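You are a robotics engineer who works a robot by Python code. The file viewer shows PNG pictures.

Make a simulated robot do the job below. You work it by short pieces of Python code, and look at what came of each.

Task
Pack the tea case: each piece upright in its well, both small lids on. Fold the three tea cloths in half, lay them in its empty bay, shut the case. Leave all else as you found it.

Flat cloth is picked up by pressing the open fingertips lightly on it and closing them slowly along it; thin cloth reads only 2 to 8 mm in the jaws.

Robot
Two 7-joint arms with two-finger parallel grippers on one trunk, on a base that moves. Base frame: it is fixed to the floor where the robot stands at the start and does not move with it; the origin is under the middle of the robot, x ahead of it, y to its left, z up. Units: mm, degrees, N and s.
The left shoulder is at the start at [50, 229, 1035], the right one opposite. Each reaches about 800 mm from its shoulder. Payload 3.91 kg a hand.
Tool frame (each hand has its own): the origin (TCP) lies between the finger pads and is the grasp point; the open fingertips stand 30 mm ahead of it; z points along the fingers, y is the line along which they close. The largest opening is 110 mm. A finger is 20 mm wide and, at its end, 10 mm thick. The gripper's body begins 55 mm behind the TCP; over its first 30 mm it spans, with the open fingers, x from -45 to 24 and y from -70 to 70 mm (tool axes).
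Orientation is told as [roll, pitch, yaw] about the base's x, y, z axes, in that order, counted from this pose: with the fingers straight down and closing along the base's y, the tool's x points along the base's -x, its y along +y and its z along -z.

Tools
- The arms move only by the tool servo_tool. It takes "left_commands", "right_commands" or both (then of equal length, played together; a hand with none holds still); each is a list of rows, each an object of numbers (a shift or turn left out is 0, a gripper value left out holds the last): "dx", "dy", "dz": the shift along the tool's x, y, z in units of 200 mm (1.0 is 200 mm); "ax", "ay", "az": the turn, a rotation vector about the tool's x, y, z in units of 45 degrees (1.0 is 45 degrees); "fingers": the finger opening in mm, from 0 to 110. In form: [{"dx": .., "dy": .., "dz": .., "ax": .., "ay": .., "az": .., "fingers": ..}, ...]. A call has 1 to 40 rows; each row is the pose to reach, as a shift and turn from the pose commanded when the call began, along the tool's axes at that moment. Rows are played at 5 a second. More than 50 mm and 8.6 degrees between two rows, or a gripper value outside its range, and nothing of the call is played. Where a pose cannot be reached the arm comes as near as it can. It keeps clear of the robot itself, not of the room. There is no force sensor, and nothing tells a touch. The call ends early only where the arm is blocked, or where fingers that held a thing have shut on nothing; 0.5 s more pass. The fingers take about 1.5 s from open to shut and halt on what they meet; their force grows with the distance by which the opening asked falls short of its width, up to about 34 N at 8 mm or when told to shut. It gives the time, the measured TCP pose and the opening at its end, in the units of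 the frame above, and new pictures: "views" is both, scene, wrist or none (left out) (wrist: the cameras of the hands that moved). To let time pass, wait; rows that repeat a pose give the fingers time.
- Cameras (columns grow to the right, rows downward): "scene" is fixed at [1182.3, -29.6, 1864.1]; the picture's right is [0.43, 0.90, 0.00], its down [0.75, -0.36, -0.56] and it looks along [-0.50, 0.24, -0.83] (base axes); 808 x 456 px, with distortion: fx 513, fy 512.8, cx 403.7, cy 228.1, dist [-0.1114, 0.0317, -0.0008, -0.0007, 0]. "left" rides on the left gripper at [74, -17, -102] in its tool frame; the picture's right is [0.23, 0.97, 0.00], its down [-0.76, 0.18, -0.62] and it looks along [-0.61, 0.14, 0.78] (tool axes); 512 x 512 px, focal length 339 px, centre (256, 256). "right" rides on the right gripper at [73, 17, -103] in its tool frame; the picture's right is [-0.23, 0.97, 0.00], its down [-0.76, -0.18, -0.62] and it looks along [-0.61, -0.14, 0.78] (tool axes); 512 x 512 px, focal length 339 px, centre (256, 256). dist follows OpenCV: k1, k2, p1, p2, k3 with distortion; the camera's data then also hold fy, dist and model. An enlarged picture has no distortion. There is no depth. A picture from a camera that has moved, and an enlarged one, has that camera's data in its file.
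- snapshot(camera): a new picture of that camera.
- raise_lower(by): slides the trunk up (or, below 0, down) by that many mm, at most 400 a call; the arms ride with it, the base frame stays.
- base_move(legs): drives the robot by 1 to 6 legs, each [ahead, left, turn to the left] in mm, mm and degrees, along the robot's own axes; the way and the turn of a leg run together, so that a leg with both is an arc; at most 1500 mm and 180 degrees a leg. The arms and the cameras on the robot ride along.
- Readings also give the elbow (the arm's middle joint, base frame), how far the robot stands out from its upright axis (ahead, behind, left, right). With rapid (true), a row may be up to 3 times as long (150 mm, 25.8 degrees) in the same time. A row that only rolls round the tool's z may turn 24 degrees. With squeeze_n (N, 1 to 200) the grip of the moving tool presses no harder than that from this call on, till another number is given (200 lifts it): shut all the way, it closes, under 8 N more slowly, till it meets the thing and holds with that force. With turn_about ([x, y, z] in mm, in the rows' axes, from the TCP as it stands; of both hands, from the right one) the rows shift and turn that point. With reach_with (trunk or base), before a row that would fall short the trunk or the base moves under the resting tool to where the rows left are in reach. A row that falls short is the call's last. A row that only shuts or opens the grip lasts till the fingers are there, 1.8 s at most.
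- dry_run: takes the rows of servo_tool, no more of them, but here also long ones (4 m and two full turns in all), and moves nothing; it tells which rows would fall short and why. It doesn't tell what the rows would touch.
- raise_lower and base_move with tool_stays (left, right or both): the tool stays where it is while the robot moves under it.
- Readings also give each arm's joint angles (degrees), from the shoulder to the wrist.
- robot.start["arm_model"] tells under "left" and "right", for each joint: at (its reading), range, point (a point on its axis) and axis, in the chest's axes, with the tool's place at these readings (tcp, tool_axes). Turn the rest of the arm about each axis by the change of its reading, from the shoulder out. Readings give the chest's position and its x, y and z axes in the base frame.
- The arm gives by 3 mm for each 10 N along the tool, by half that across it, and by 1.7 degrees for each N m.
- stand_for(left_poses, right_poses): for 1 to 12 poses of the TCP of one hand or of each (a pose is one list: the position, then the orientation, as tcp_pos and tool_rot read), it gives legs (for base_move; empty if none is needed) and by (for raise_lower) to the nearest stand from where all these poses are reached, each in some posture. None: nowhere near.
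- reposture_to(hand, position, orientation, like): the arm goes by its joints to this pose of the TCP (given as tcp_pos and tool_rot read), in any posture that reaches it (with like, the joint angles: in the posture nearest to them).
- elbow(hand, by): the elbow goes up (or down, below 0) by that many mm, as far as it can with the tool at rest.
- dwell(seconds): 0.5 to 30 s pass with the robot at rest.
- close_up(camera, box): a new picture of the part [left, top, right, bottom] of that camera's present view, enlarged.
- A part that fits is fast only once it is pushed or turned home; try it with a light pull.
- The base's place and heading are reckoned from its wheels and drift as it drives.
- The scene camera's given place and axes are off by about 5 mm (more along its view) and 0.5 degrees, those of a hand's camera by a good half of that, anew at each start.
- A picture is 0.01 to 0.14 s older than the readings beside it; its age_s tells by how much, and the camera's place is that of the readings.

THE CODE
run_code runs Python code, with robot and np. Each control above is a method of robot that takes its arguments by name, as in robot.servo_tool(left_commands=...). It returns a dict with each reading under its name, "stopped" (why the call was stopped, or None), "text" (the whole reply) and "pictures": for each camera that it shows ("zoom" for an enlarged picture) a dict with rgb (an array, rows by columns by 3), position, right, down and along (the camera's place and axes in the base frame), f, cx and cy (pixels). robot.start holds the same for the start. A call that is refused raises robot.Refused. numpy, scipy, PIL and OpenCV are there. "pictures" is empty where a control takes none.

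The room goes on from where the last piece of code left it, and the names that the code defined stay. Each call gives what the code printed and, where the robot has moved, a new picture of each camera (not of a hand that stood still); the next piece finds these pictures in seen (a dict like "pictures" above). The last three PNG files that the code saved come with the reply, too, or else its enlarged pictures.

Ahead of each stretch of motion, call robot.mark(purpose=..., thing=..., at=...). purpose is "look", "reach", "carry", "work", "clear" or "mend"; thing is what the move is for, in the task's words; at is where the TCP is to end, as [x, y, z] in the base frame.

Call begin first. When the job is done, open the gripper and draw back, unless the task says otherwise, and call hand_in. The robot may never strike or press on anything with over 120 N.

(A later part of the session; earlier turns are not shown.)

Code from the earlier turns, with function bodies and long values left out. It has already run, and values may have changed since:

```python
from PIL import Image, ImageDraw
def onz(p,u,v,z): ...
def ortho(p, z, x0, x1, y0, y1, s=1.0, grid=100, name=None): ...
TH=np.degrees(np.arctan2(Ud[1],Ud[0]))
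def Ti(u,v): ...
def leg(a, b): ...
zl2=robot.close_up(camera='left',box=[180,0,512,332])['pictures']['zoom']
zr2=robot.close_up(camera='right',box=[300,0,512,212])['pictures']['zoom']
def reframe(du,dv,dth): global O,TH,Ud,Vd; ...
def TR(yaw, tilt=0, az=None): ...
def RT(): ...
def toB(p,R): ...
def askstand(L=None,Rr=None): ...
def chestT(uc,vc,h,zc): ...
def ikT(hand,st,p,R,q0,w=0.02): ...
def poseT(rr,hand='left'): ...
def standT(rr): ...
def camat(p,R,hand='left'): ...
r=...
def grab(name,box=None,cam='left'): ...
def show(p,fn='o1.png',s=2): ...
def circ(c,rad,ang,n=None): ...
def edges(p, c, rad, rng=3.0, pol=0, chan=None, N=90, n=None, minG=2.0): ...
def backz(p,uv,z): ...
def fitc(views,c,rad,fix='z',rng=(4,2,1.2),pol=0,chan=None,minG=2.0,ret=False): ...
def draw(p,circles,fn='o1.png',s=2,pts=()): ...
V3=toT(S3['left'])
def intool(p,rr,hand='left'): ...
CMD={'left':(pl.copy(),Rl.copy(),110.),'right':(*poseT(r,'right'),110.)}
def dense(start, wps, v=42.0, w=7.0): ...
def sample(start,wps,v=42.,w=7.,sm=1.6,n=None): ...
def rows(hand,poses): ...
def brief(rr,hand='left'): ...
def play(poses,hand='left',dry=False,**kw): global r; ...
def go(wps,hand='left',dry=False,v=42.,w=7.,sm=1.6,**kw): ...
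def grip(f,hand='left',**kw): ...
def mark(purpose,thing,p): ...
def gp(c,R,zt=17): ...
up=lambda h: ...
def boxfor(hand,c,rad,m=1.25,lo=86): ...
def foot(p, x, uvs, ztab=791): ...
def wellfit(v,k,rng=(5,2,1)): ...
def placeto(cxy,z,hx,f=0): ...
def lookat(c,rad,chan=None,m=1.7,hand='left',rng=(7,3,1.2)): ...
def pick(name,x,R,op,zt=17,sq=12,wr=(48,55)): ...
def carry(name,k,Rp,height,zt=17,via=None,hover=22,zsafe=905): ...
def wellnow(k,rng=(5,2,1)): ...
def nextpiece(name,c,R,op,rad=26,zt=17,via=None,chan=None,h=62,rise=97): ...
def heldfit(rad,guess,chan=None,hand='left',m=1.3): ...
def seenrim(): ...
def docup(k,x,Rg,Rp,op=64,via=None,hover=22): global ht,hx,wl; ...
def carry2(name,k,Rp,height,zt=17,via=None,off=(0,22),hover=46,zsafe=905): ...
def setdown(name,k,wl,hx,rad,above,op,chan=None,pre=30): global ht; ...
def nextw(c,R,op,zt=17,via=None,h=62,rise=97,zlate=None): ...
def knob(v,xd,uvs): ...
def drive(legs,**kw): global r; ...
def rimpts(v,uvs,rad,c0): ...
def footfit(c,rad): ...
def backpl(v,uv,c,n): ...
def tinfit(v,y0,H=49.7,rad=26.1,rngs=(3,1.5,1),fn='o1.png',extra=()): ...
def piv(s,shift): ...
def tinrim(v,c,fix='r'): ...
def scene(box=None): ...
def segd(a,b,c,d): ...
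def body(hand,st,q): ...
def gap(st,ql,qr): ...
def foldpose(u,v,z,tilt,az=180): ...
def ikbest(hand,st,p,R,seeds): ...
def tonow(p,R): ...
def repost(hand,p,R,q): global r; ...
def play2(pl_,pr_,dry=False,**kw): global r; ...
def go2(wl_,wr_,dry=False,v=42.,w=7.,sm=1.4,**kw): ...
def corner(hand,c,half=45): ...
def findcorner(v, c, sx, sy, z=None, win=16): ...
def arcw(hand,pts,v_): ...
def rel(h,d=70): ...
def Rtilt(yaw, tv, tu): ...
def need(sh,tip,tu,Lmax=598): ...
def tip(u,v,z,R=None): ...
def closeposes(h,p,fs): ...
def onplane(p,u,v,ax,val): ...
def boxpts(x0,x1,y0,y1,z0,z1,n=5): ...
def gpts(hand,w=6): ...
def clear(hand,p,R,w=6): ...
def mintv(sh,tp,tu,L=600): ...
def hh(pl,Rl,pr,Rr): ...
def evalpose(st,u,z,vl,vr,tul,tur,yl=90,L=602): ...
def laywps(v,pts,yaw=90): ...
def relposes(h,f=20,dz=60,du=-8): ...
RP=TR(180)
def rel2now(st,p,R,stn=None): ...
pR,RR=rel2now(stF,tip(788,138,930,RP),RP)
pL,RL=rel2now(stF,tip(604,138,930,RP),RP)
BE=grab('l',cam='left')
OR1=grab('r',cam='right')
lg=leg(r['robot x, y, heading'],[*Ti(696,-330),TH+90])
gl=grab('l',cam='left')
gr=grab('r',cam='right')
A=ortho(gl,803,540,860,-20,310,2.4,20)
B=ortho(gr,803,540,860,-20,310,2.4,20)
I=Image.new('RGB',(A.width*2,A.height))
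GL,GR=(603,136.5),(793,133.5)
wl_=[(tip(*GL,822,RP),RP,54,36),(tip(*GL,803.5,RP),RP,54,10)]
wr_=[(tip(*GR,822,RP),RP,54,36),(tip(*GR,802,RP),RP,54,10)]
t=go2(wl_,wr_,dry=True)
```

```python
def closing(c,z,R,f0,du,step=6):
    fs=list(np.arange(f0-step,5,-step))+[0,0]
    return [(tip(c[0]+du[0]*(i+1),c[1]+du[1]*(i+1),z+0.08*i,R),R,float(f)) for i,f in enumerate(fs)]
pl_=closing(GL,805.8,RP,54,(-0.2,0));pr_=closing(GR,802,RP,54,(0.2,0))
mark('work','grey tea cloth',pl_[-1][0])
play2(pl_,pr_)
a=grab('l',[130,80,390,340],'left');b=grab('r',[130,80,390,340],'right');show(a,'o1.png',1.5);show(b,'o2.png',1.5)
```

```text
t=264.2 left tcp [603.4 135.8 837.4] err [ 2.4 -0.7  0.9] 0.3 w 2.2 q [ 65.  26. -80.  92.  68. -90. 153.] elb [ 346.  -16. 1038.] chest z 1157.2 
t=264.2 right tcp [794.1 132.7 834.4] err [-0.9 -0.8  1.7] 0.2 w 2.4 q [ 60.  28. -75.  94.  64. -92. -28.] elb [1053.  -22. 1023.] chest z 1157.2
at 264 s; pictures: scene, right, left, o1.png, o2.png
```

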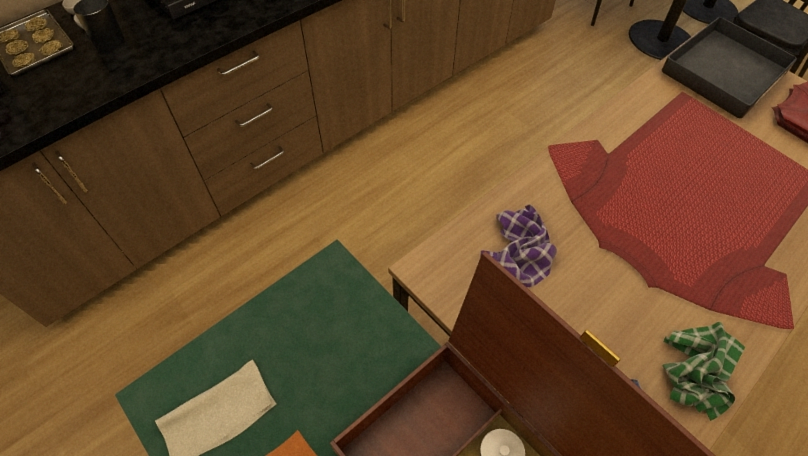

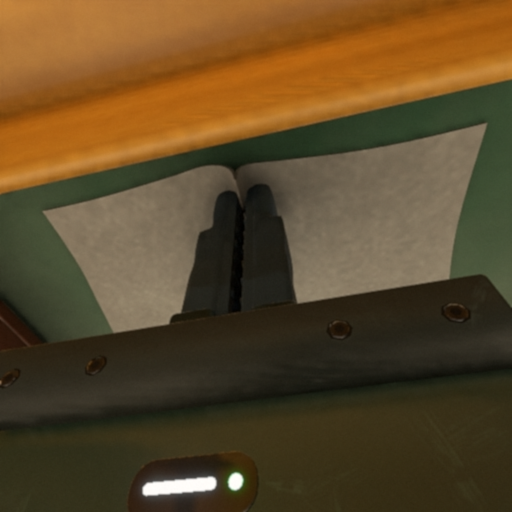

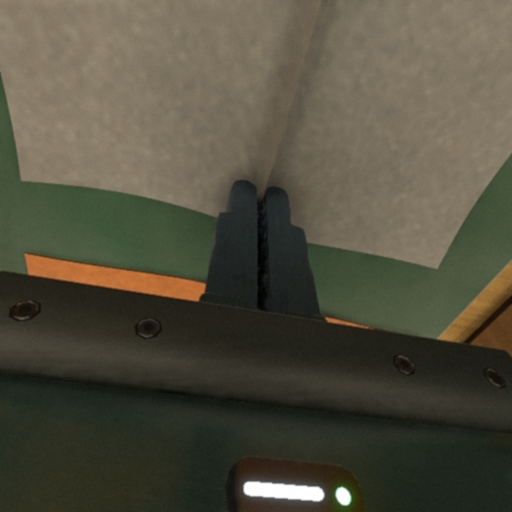

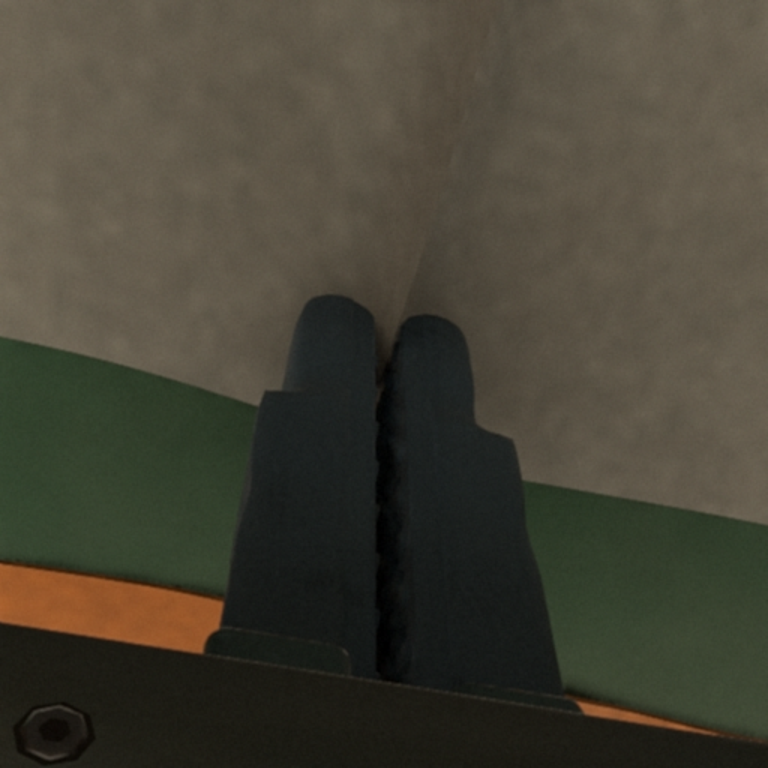

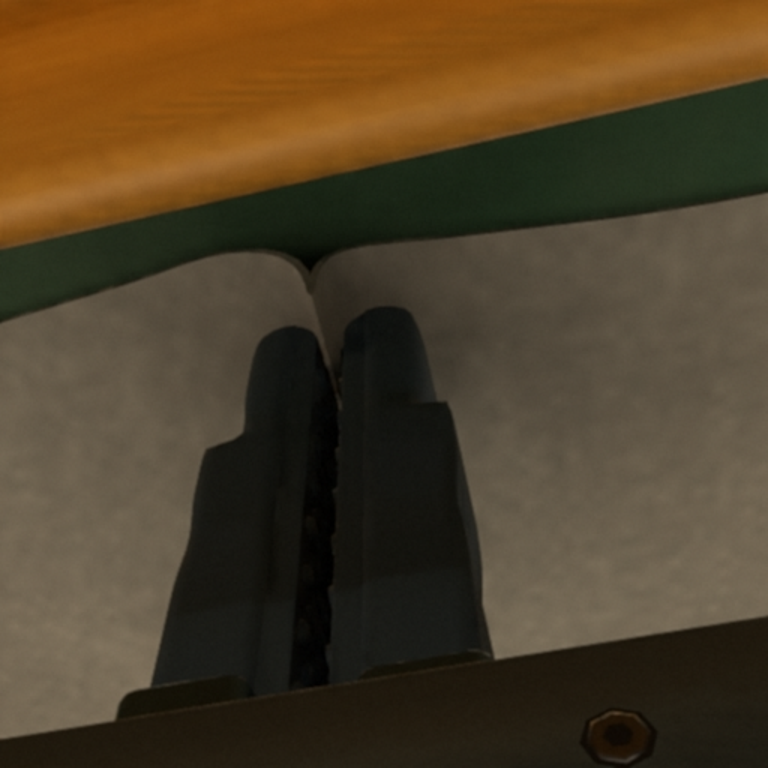

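```python
RC=TR(180,18,90)
wl_=[(tip(603.5,136,835,RP),RP,0,16),(tip(603.5,136,900,RP),RP,0,26),(tip(603.5,165,1000,RC),RC,0,30)]
wr_=[(tip(793,134,832,RP),RP,0,16),(tip(793,135,897,RP),RP,0,26),(tip(793,165,997,RC),RC,0,30)]
t=go2(wl_,wr_,dry=True)
if 'every row' in t:
    mark('work','grey tea cloth',wl_[-1][0])
    go2(wl_,wr_)
    a=grab('l',cam='left');b=grab('r',cam='right');show(a,'o1.png',1.5);show(b,'o2.png',1.5)
```

```text
10 every row is in reach
t=266.6 left tcp [ 605.8  156.5 1028.2] err [ 2.3  0.8 -0.3] 0.6 w 2.2 q [  82.   28.  -71.  105.   70. -102.  161.] elb [ 335.    3. 1125.] chest z 1157.0 
t=266.6 right tcp [ 793.   156.  1026.2] err [-0.   0.3  0.7] 0.1 w 2.2 q [  81.   30.  -70.  107.   69. -102.  -19.] elb [1065.    4. 1121.] chest z 1157.0
at 268 s; pictures: scene, right, left, o1.png, o2.png
```

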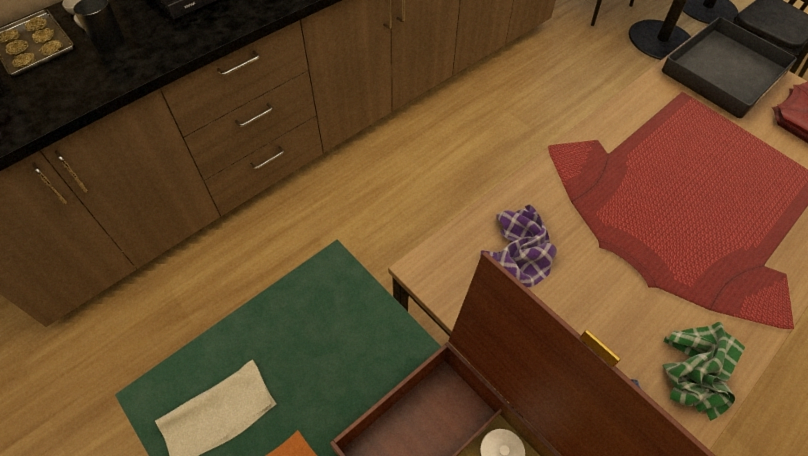

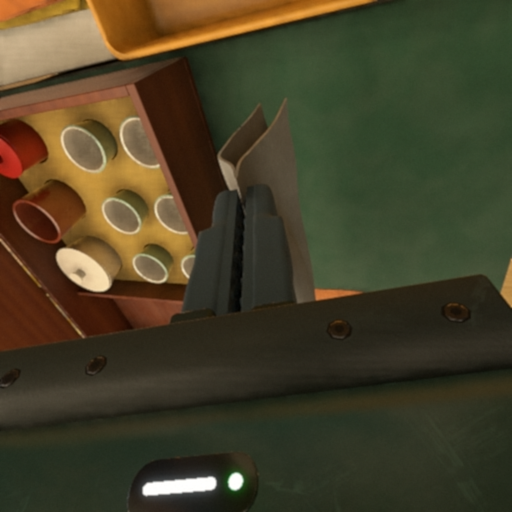

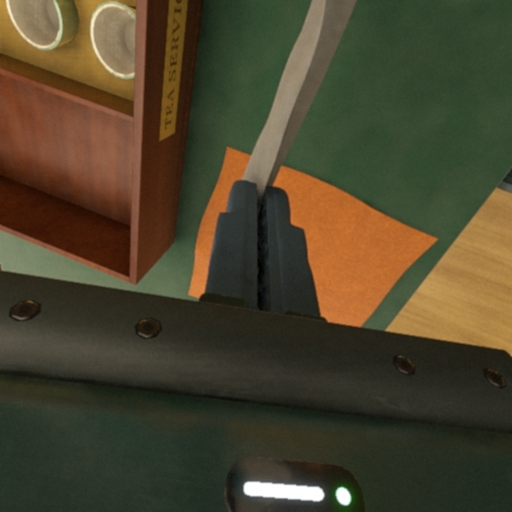

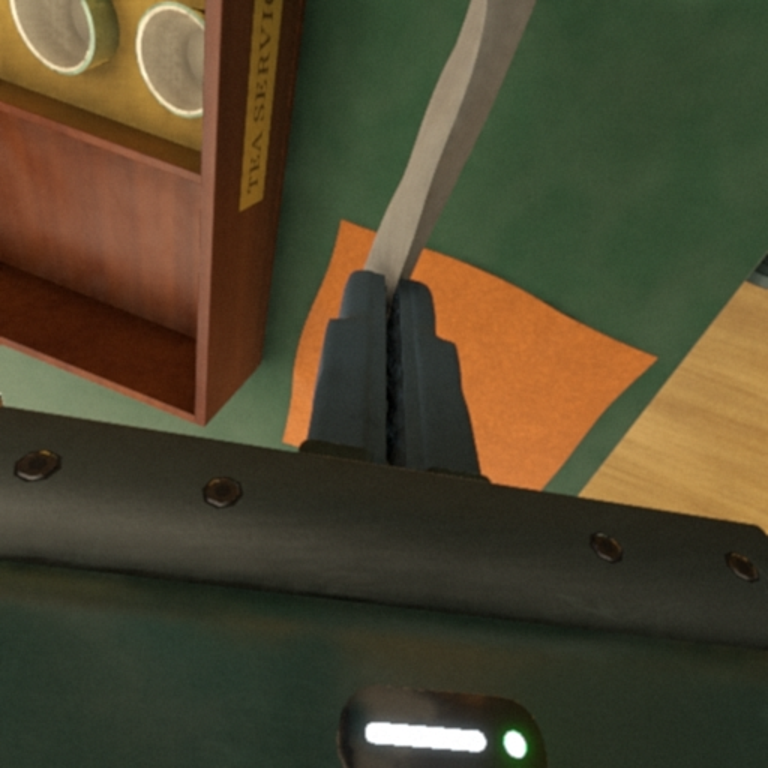

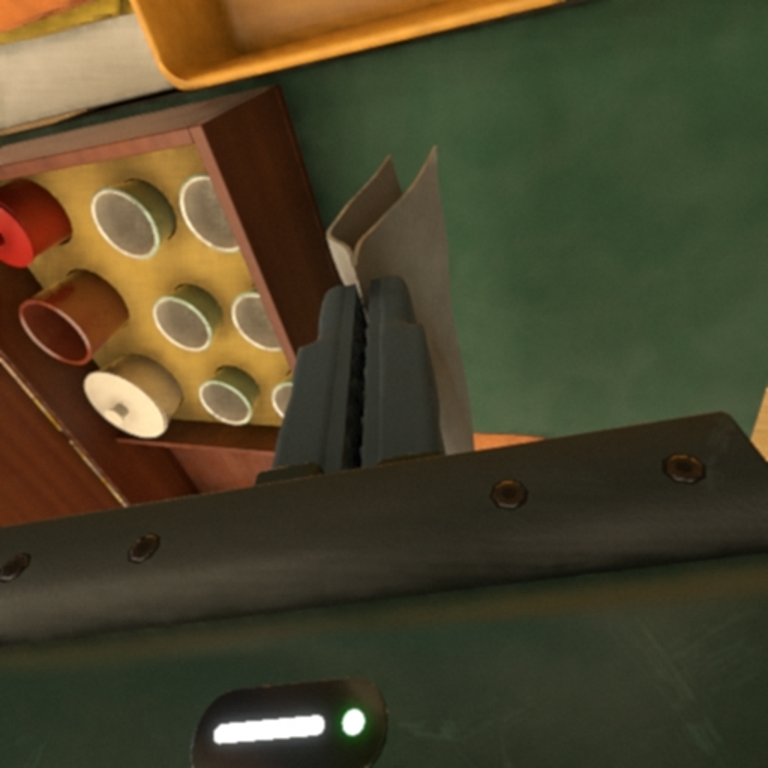

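```python
ct=camat(np.zeros(3),np.eye(3),'right')
for n,uv in[('rail end front',(485,275)),('rail end side',(511,305)),('front mid',(250,313)),('back mid',(256,405)),('back right',(508,377))]:
    print(n,onplane(ct,*uv,0,24))
for n,uv in[('tip in',(258,185)),('tip out',(275,184)),('step in',(280,213)),('step out',(289,215)),('base out',(305,300))]:
    print(n,onplane(ct,uv[0]*1.0,uv[1]*1.0,0,10))
print(seen['right']['rgb'].shape)
show(grab('r',[180,160,340,330],'right'),'o1.png',1.5)
```

```text
rail end front [ 24.   48.9 -56. ]
rail end side [ 24.   49.2 -63.6]
front mid [ 24.    4.6 -56.2]
back mid [ 24.    5.8 -75.5]
back right [ 24.   42.1 -75.8]
tip in [10.   3.4 27.5]
tip out [10.  10.6 25.2]
step in [10.  11.4  2.1]
step out [10.  14.5 -0.4]
base out [ 10.   15.4 -41.8]
(512, 512, 3)
at 268 s; pictures: o1.png
```

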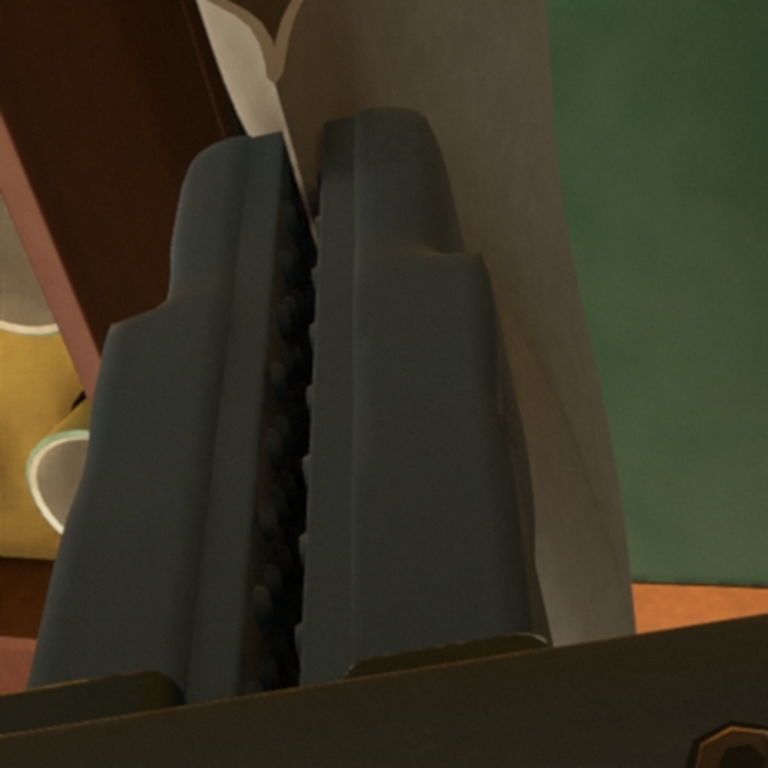

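```python
def gpts(hand,w=4):
    cy=-17 if hand=='left' else 17
    return np.vstack([boxpts(-10,10,-w/2-10,w/2+10,0,30,5),boxpts(-11,11,-w/2-14.5,w/2+14.5,-55,0,8),boxpts(-45,24,-52,52,-85,-55,6),boxpts(-45,45,-45,45,-190,-85,5),boxpts(55,100,cy-22,cy+22,-140,-95,4)])
GP={h:gpts(h) for h in('left','right')}
out=[]
for h in(66,72,78):
    for uc in(460,500,540,580):
        st=chestT(uc,-290,h,1155);tot=[]
        for k,(u,z) in enumerate([(416,912),(506,860)]):
            c=[evalpose(st,u,z,521,333,tul,tur,90) for tul in((10,20,30) if k==0 else (0,8,16)) for tur in(-15,-24,-32)];c=[x for x in c if x]
            f=lambda x:min(x['g']-5,x['hh']-15,x['cl'][0]*1.5,x['cr'][0]*1.5,25)-0.2*(x['a1']+x['a2'])-0.3*k*x['tul']
            if c: x=max(c,key=f);tot.append((round(f(x)),x))
        if len(tot)==2: out.append((min(x[0] for x in tot),h,uc,tot))
out.sort(key=lambda x:-x[0])
for x in out[:3]:
    print(x[:3])
    for y in x[3]: print('    ',y)
for uc,zc in((-294,1157),(-300,1100),(-294,1100)):
  st=chestT(uc,432,0,zc);print(uc,zc)
  for u,z,t in[(528,905,63),(505,895,52),(475,878,41),(440,855,30)]:
    R=TR(90,t,0);p=tip(u,526,z,R);q,e1,e2,el=ikT('left',st,p,R,qh_left);print('  ',u,z,t,q.round(),e1,e2,clear('left',p,R))
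```

```text
(-13, 66, 500)
     (10, {'a1': 21, 'tul': 10, 'a2': 32, 'tur': -32, 'g': 59, 'hh': 44, 'cl': (14, 'left'), 'cr': (19, 'left')})
     (-13, {'a1': 28, 'tul': 8, 'a2': 27, 'tur': -24, 'g': 47, 'hh': 18, 'cl': (29, 'div'), 'cr': (0, 'front')})
(-14, 72, 580)
     (8, {'a1': 25, 'tul': 10, 'a2': 39, 'tur': -32, 'g': 40, 'hh': 45, 'cl': (14, 'left'), 'cr': (18, 'left')})
     (-14, {'a1': 32, 'tul': 0, 'a2': 28, 'tur': -24, 'g': 13, 'hh': 14, 'cl': (30, 'div'), 'cr': (-1, 'front')})
(-15, 66, 540)
     (9, {'a1': 20, 'tul': 10, 'a2': 39, 'tur': -32, 'g': 52, 'hh': 58, 'cl': (14, 'left'), 'cr': (18, 'left')})
     (-15, {'a1': 27, 'tul': 0, 'a2': 31, 'tur': -24, 'g': 30, 'hh': 27, 'cl': (30, 'div'), 'cr': (-2, 'front')})
-294 1157
   528 905 63 [ 75.  -6. -92.  13.  35. -23. 149.] 0.2 0.0 (14, 'back')
   505 895 52 [ 76.  -1. -84.  25.  43. -36. 136.] 0.1 0.0 (15, 'left')
   475 878 41 [ 76.   1. -80.  29.  50. -48. 128.] 0.0 0.0 (21, 'left')
   440 855 30 [ 76.   1. -77.  30.  56. -58. 123.] 0.0 0.0 (0, 'left')
-300 1100
   528 905 63 [ 80.  -1. -86.  24.  34. -31. 146.] 0.1 0.0 (14, 'back')
   505 895 52 [ 81.   1. -81.  29.  45. -42. 133.] 0.0 0.0 (15, 'left')
   475 878 41 [ 81.   2. -78.  31.  52. -53. 126.] 0.0 0.0 (21, 'left')
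   440 855 30 [ 81.   2. -75.  32.  57. -63. 122.] 0.0 0.0 (0, 'left')
-294 1100
   528 905 63 [ 79.   2. -85.  30.  30. -34. 149.] 0.0 0.0 (14, 'back')
   505 895 52 [ 80.   3. -81.  34.  43. -44. 136.] 0.0 0.0 (15, 'left')
   475 878 41 [ 81.   4. -77.  36.  51. -55. 129.] 0.0 0.0 (21, 'left')
   440 855 30 [ 80.   4. -75.  36.  56. -65. 125.] 0.0 0.0 (0, 'left')
at 268 s; pictures: none, as the robot has not moved
```

```python
def route(pts):
    cur=list(r['robot x, y, heading']);L=[]
    for u,v,h in pts:
        g=[*Ti(u,v),TH+h];L.append(leg(cur,g));cur=g
    return L
lg=route([(0,-335,88),(-335,0,2),(-300,434,0)]);print(lg)
mark('carry','grey tea cloth',np.array([180,528,1028.]))
drive(lg);brief(r,'right');print(r['stands out'])
a=grab('l',cam='left');b=grab('r',cam='right');show(a,'o1.png',1.5);show(b,'o2.png',1.5)
show(scene(),'o3.png',1.7)
```

```text
[[-21.529128192562226, 696.9458406809333, -2.3259846861148503], [-3.772241889514007e-13, 521.341500637971, -86.0], [42.57117501158479, 433.3450658801218, -2.0]]
base [-329.9  431.1] 1.9 None
t=283.2 left tcp [ 146.6  534.3 1027.4] err [ 0.8 -2.3 -0.3] 0.6 w 2.4 q [  82.   28.  -71.  105.   70. -102.  161.] elb [ -13.  802. 1125.] chest z 1157.0 
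t=283.2 right tcp [ 151.2  346.8 1025.6] err [0.3 0.1 0.7] 0.1 w 2.4 q [  81.   31.  -70.  107.   69. -101.  -19.] elb [   6.   72. 1121.] chest z 1157.0 
[520.0, 300.0, 430.0, 440.0]
at 284 s; pictures: scene, right, left, o1.png, o2.png, o3.png
```

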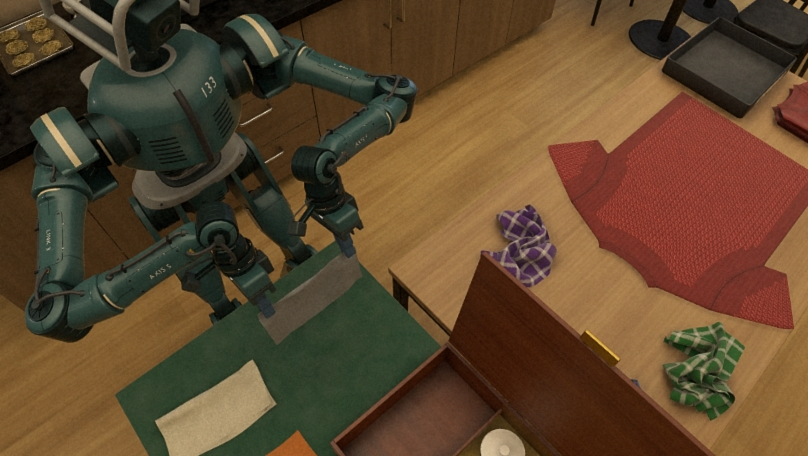

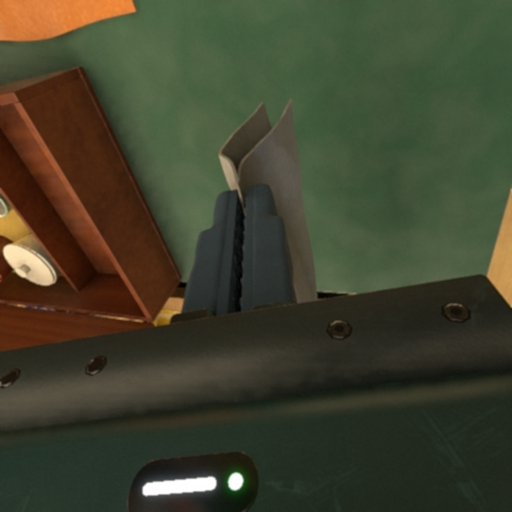

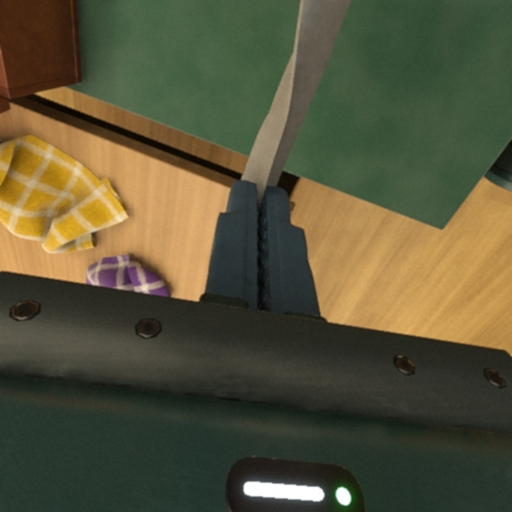

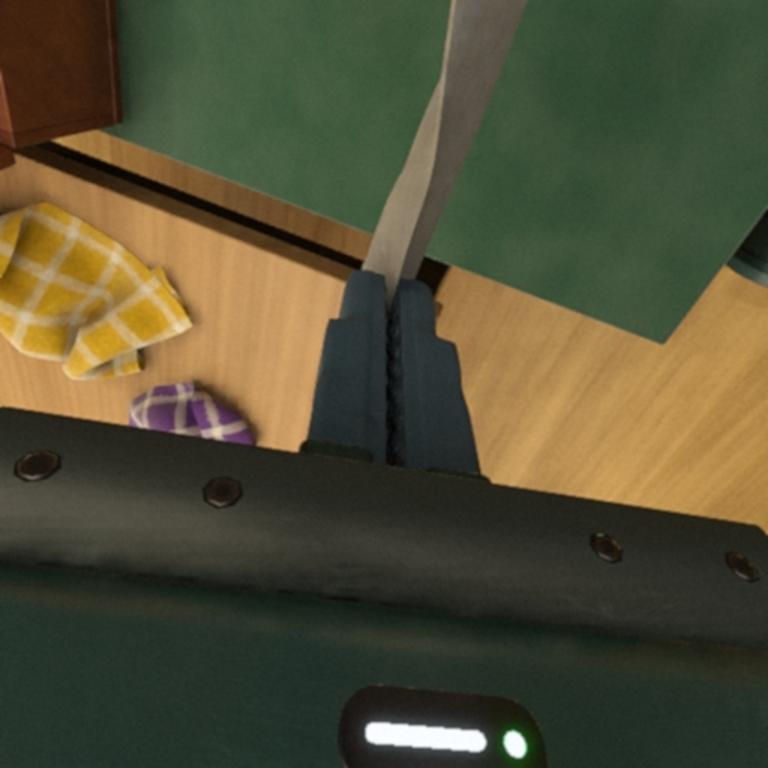

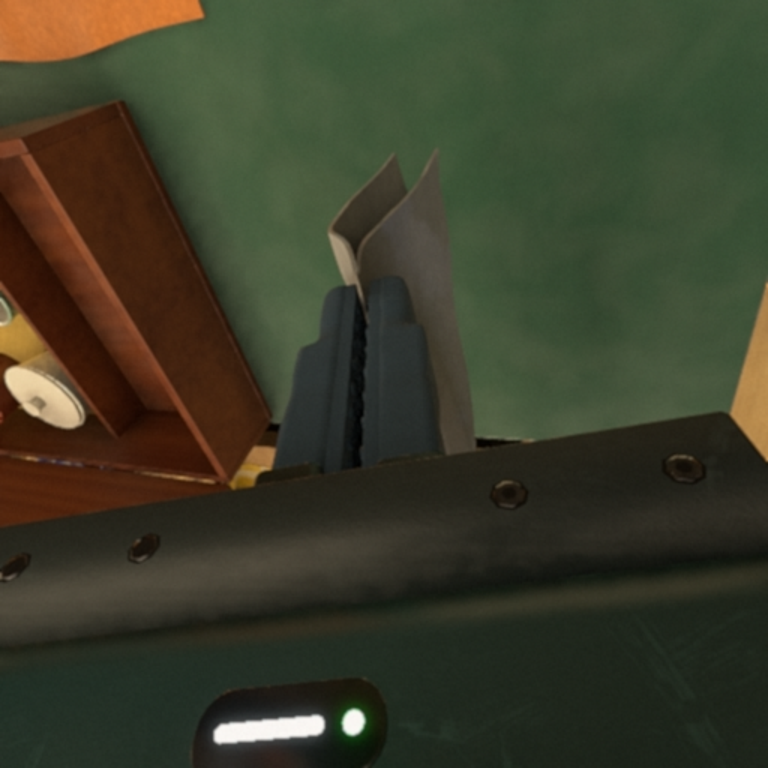

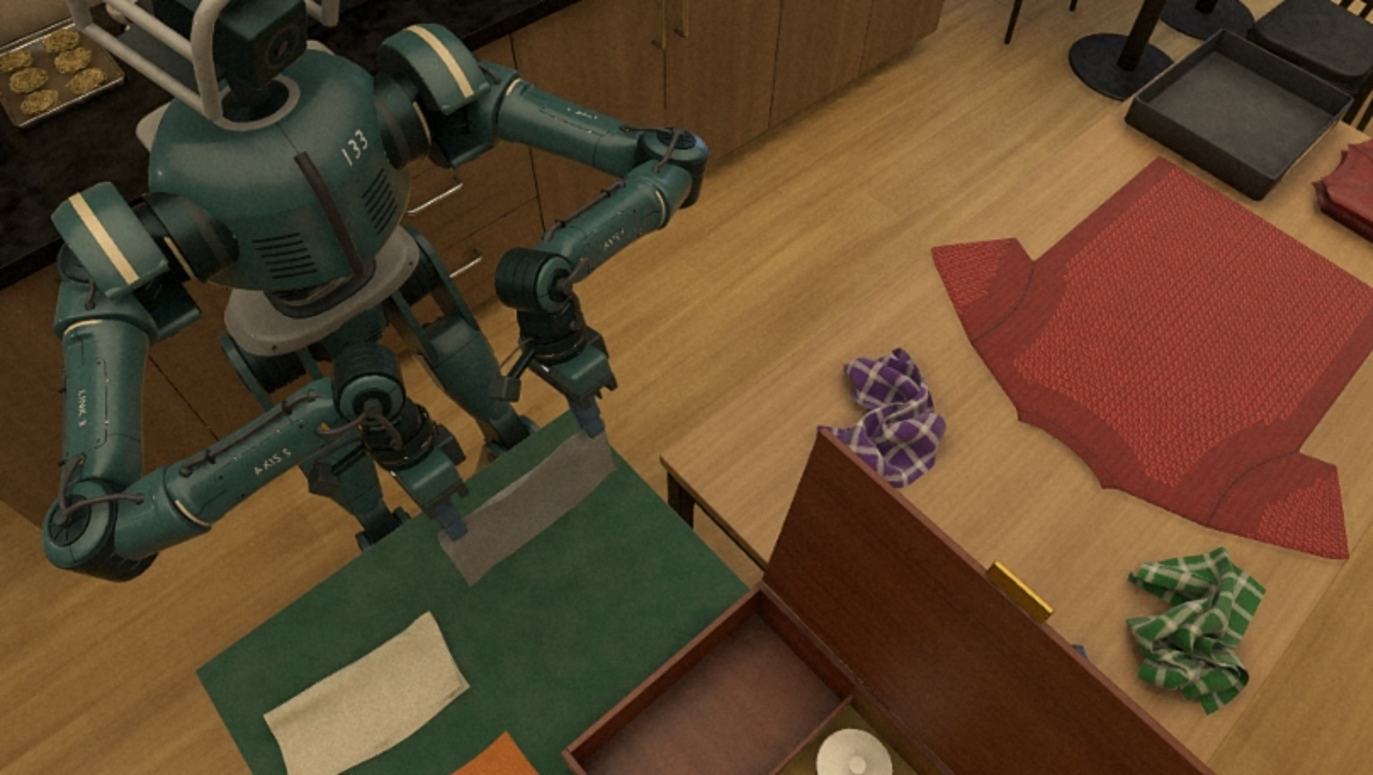

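```python
print(r['text'][:200]); print(r['text'][-400:])
W1,W2=a,b
zb=grab('r',[0,50,290,340],'right');show(zb,'o1.png',2)
print('cart corner',onz(a,443,228,803),'back edge',onz(a,70,87,803),'left edge L',onz(a,511,138,803),'R',onz(b,511,188,801),onz(b,487,274,801))
print('case base L',onz(a,80.5,82,803),onz(a,76,2,803),'R',onz(b,82,67.5,801),onz(b,181,279,801))
```

```text
clock: 283.2
left_tcp_pos: [639.4, 106.8, 1027.4]
left_tool_rot: [-17.7, -0.6, 108.9]
left_gripper_width: 2.4
left_joint angles: [82.2, 28.4, -71.2, 105.2, 69.5, -101.6, 160.7]
left_elbow: [408.0, 315
ripper_width: 2.4
right_joint angles: [81.1, 30.6, -70.2, 106.9, 69.2, -101.4, -19.3]
right_elbow: [641.2, -376.9, 1120.9]
trunk travel left (down, up): [-377.0, 126.0]
robot x, y, heading: [214.6, -132.5, 19.1]
stands out: [520.0, 300.0, 430.0, 440.0]
chest position: [214.0, -133.0, 1157.0]
chest axes: [[0.9452, 0.3265, -0.0001], [-0.3265, 0.9452, 0.0003], [0.0002, -0.0003, 1.0]]
cut short: leg 2
cart corner [  4.7 597.3 803. ] back edge [419.2 600.9 803. ] left edge L [  4.1 506.1 803. ] R [  5.2 458.3 801. ] [  4.2 562.8 801. ]
case base L [405.5 591.5 803. ] [404.8 521.1 803. ] R [406.2 303.4 801. ] [408.1 607.1 801. ]
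at 284 s; pictures: o1.png
```

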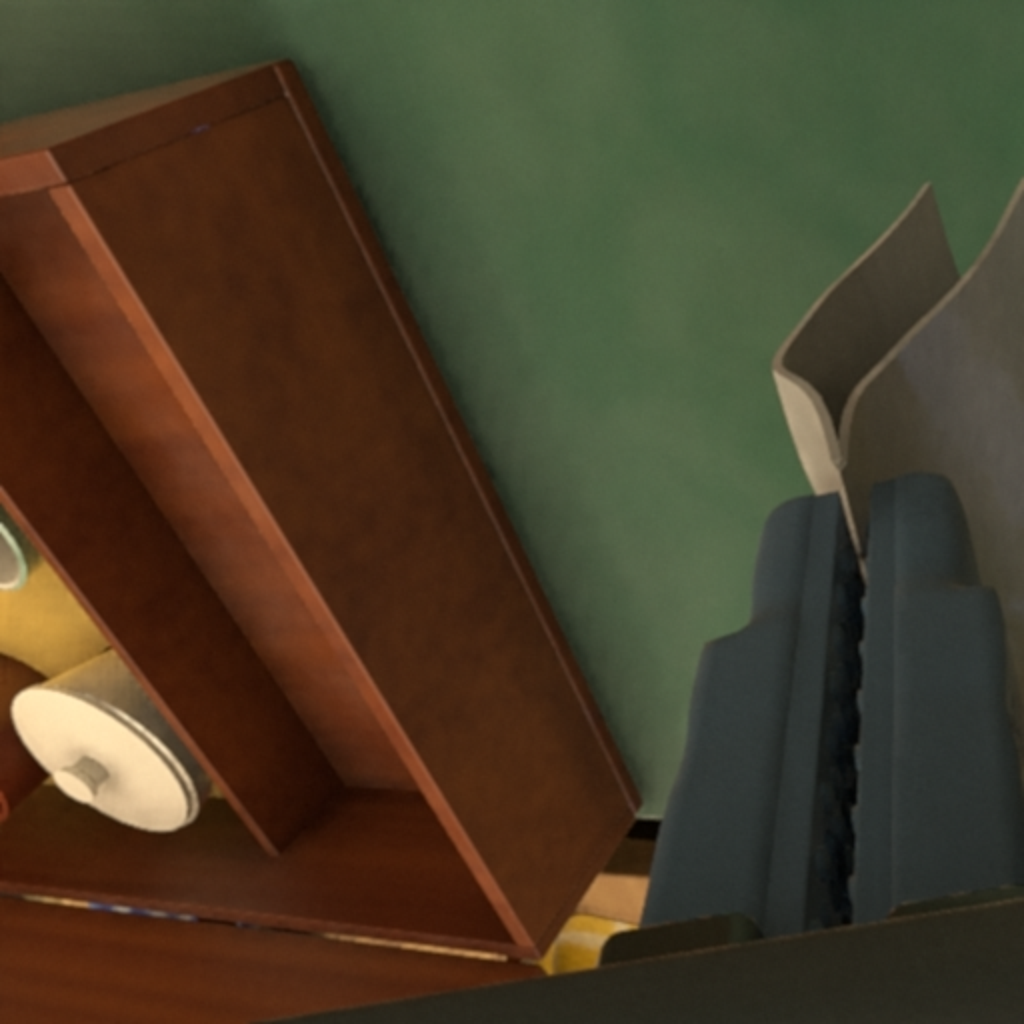

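```python
print(r['text'])
p0=robot.start['pictures']['scene']
for y in(110,130,150):
    print(y,onplane(p0,422/1.8,462/1.8,1,-y),onplane(p0,574/1.8,405/1.8,1,y))
zk=scene([180,170,340,340]);show(zk,'o1.png',1.5)
```

```text
clock: 283.2
left_tcp_pos: [639.4, 106.8, 1027.4]
left_tool_rot: [-17.7, -0.6, 108.9]
left_gripper_width: 2.4
left_joint angles: [82.2, 28.4, -71.2, 105.2, 69.5, -101.6, 160.7]
left_elbow: [408.0, 315.1, 1125.0]
right_tcp_pos: [699.1, -70.9, 1025.6]
right_tool_rot: [-18.0, 0.0, 108.5]
right_gripper_width: 2.4
right_joint angles: [81.1, 30.6, -70.2, 106.9, 69.2, -101.4, -19.3]
right_elbow: [641.2, -376.9, 1120.9]
trunk travel left (down, up): [-377.0, 126.0]
robot x, y, heading: [214.6, -132.5, 19.1]
stands out: [520.0, 300.0, 430.0, 440.0]
chest position: [214.0, -133.0, 1157.0]
chest axes: [[0.9452, 0.3265, -0.0001], [-0.3265, 0.9452, 0.0003], [0.0002, -0.0003, 1.0]]
cut short: leg 2
110 [ 580.1 -110.  1009.3] [311.5 110.  626.1]
130 [ 430.3 -130.   796.6] [186.8 130.  448.7]
150 [ 280.5 -150.   584. ] [ 62.  150.  271.4]
at 284 s; pictures: o1.png
```

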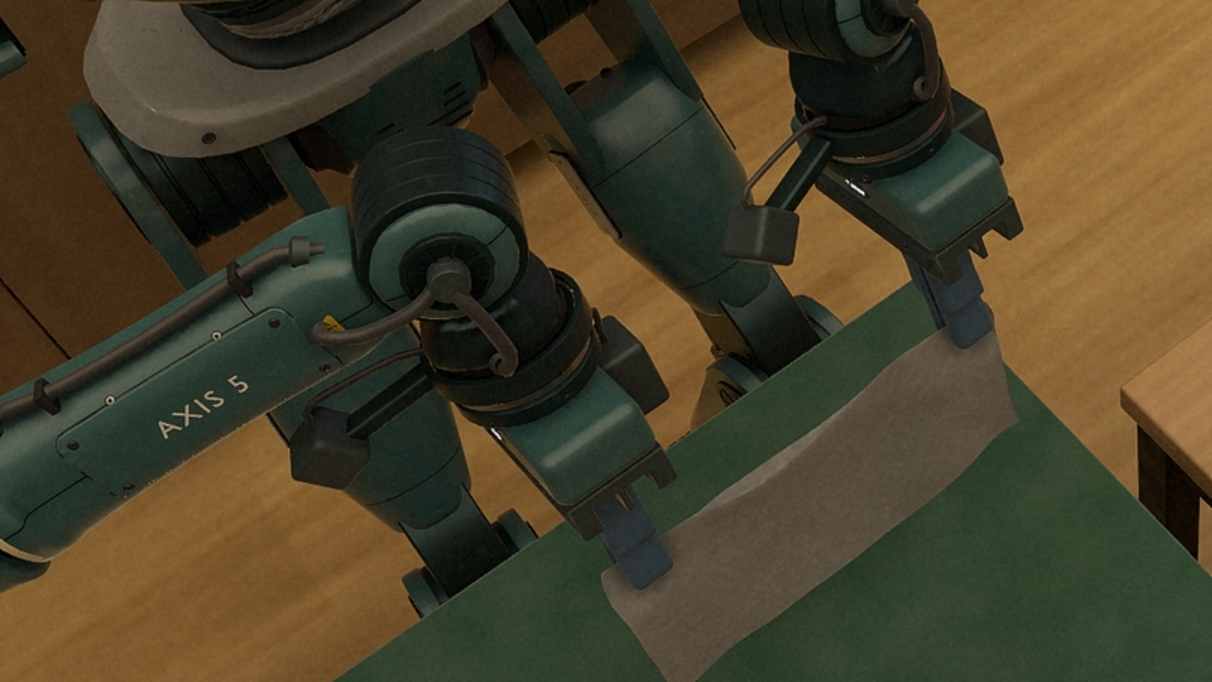

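```python
stp=chestT(4.8,-295.6,49.6,0)
for z in(350,400,450,500,550):
    k=onz(OR1,452,125,z);f=onz(OR1,423,150,z)
    print(z,'hub',stp[1].T@(k-stp[0]),'front',stp[1].T@(f-stp[0]))
print('toe',stp[1].T@(onz(OR1,402,82,15)-stp[0]),'ankle',stp[1].T@(onz(OR1,465,62,90)-stp[0]))
sn=standT(r);sn=(np.array([sn[0][0],sn[0][1],0]),sn[1])
for z in(350,400,450,500,550):
    print(z,'L knee front',sn[1].T@(onz(W1,486,176,z)-sn[0]),'scene',sn[1].T@(onz(zk,822/1.5,322/1.5,z)-sn[0]),sn[1].T@(onz(zk,422/1.5,592/1.5,z)-sn[0]))
```

```text
350 hub [106.4 146.1 350. ] front [160.6 187.9 350. ]
400 hub [130.7 124.5 400. ] front [181.  163.3 400. ]
450 hub [155.  102.8 450. ] front [201.5 138.8 450. ]
500 hub [179.3  81.2 500. ] front [222.  114.2 500. ]
550 hub [203.5  59.6 550. ] front [242.5  89.6 550. ]
toe [ 96.7 135.3  15. ] ankle [-31.2 101.7  90. ]
350 L knee front [156.2 213.8 349.9] scene [ 57.8 213.5 349.9] [  41.3 -179.7  350.1]
400 L knee front [176.  201.  399.9] scene [ 87.2 200.3 399.9] [  71.3 -180.   400.1]
450 L knee front [195.8 188.3 450. ] scene [116.7 187.  449.9] [ 101.3 -180.2  450.1]
500 L knee front [215.6 175.5 500. ] scene [146.2 173.8 500. ] [ 131.3 -180.4  500.1]
550 L knee front [235.4 162.7 550. ] scene [175.6 160.6 550. ] [ 161.3 -180.7  550.1]
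at 284 s; pictures: none, as the robot has not moved
```

```python
c0=onz(zb,292/2,62/2,801);print(c0,onplane(zb,50/2,152/2,0,c0[0]),onplane(zb,540/2,955/2,0,c0[0]+1.5),onplane(zb,640/2,808/2,0,c0[0]+1.5))
mark('carry','grey tea cloth',np.array([192,540,1028.]))
drive(route([(-287,446,0)]));print(r['text'][-120:])
def trunk(by):
    global r
    old={h:poseT(r,h)[0] for h in('left','right')}
    r=robot.raise_lower(by=by)
    for h in old: CMD[h]=(CMD[h][0]+poseT(r,h)[0]-old[h],CMD[h][1],CMD[h][2])
    brief(r);brief(r,'right')
a=grab('l',cam='left');b=grab('r',cam='right');W3,W4=a,b
zb2=grab('r',[0,50,290,340],'right');show(zb2,'o1.png',2)
za2=grab('l',[0,0,200,200],'left');show(za2,'o2.png',1.5)
```

```text
[405.3 303.6 801. ] [405.3 302.7 888.6] [406.8 604.1 887.5] [406.8 606.  801.6]
base [-290.1  445.2] 0.2 None
t=284.9 left tcp [ 192.7  533.2 1027.2] err [ 0.8 -2.4 -0.3] 0.6 w 2.4 q [  82.   28.  -71.  105.   70. -102.  161.] elb [  43.  805. 1125.] chest z 1157.0 
tion: [250.7, -106.0, 1157.0]
chest axes: [[0.9555, 0.2949, -0.0005], [-0.2949, 0.9555, -0.0002], [0.0004, 0.0003, 1.0]]
at 287 s; pictures: scene, right, left, o1.png, o2.png
```

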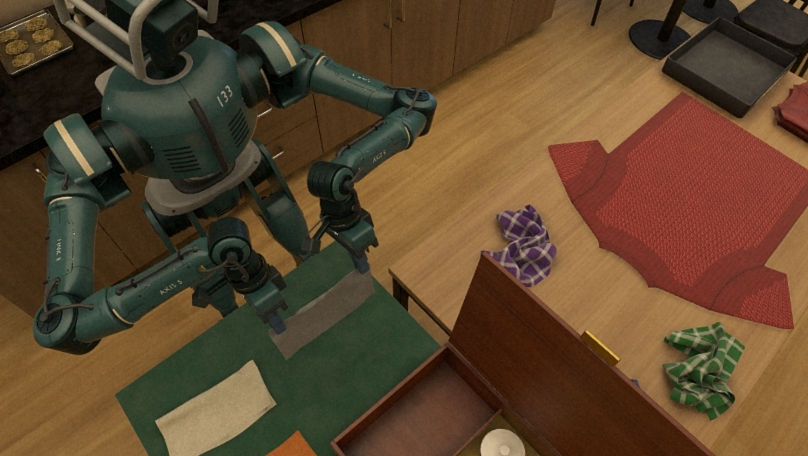

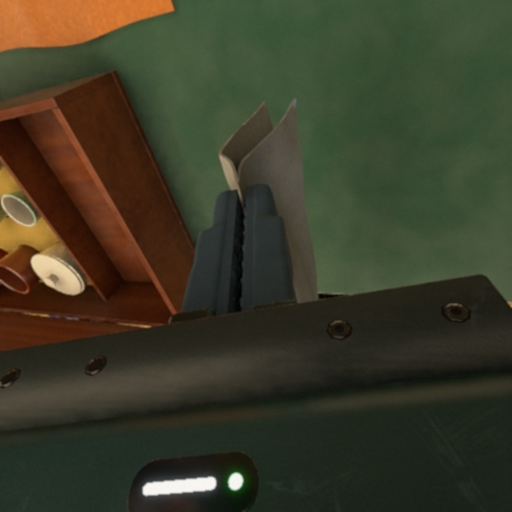

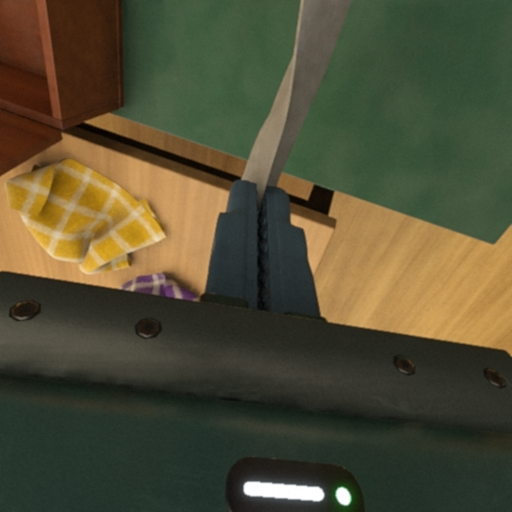

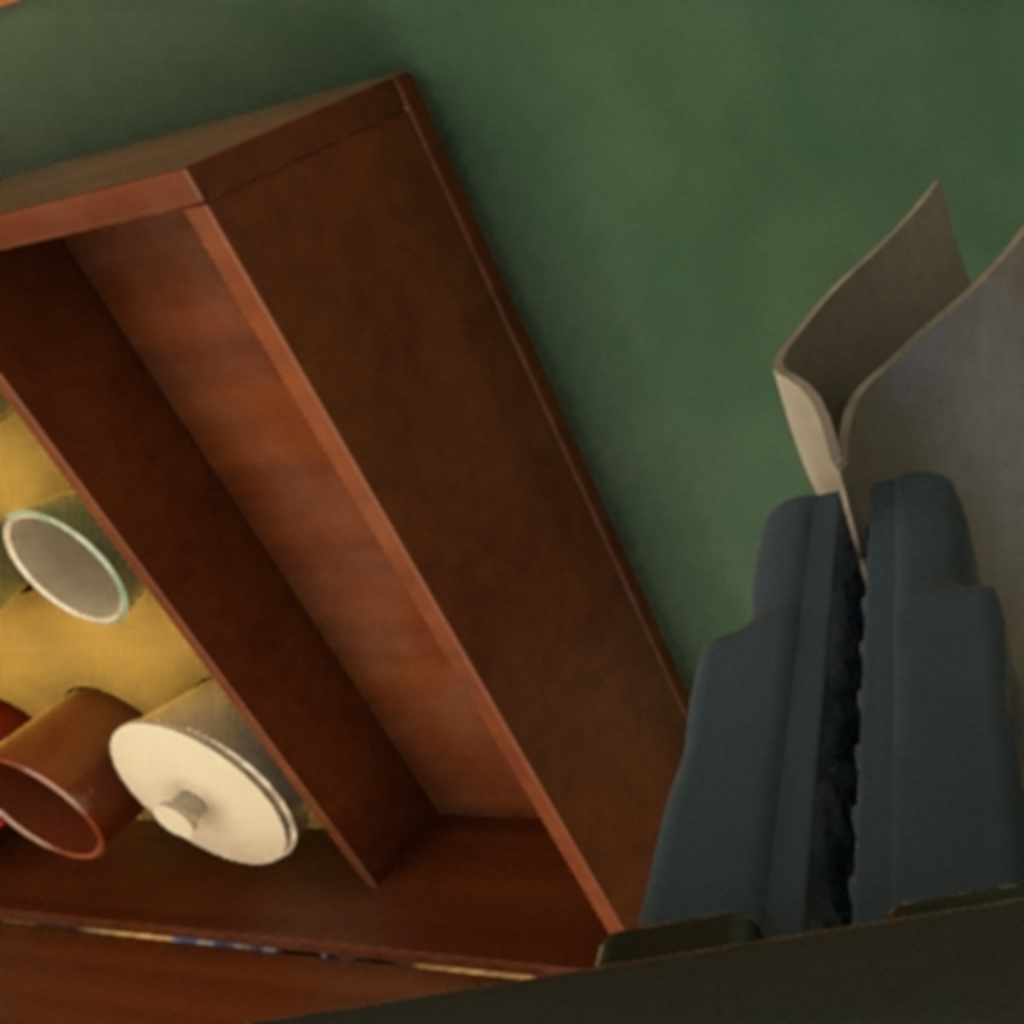

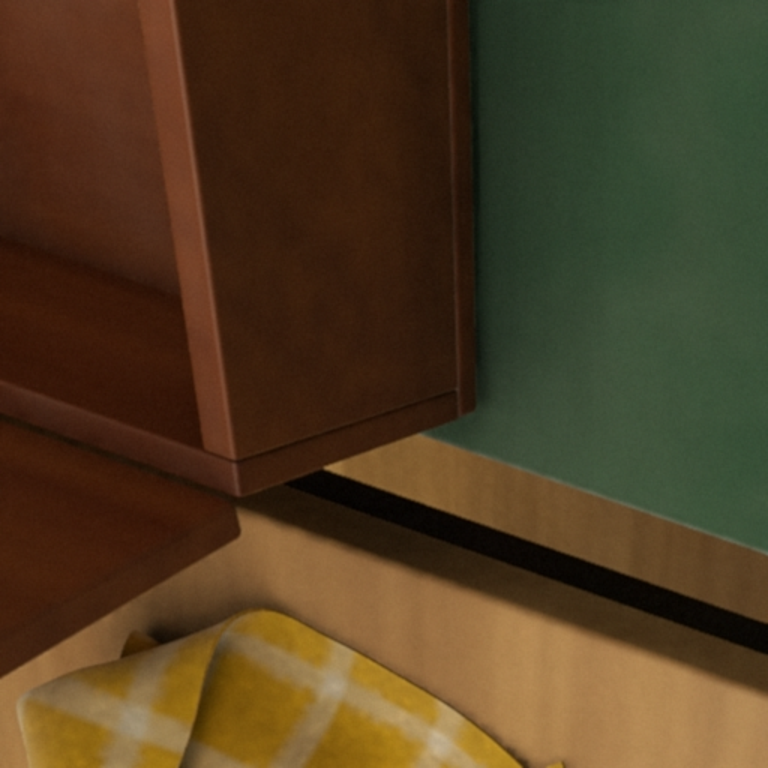

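```python
c0=onz(zb2,410/2,74/2,801);ct_=onplane(zb2,187/2,170/2,0,c0[0]);print('R base',c0,'top',ct_,'inner top',onz(zb2,187/2,209/2,ct_[2]),onz(zb2,610/2,935/2,ct_[2]))
print('R floor/divider',onz(zb2,68/2,240/2,809),onz(zb2,440/2,815/2,809)); dv=onz(zb2,440/2,815/2,809);print('div top',onplane(zb2,377/2,884/2,0,dv[0]))
c1=onz(za2,476/1.5,408/1.5,804);ct1=onplane(za2,241/1.5,497/1.5,0,c1[0]);print('L base',c1,'top',ct1,'inner top',onz(za2,204/1.5,449/1.5,ct1[2]))
print('cart corner',onz(W3,494,243,804))
zc_=scene([250,240,410,380]);show(zc_,'o1.png',1.5)
zr_=grab('r',[200,80,330,210],'right');show(zr_,'o2.png',1.5)
print(poseT(r,'left')[0],poseT(r,'right')[0])
```

```text
R base [405.1 303.9 801. ] top [405.1 303.1 888.6] inner top [411.9 311.  888.6] [412.7 575.8 888.6]
R floor/divider [565.6 325.6 809. ] [568.1 600.3 809. ]
div top [568.1 597.5 856.6]
L base [400.8 590.1 804. ] top [400.8 592.4 891.3] inner top [409.  584.3 891.3]
cart corner [  5.9 597.3 804. ]
[ 192.7  533.2 1027.2] [ 191.1  346.1 1025.4]
at 287 s; pictures: o1.png, o2.png
```

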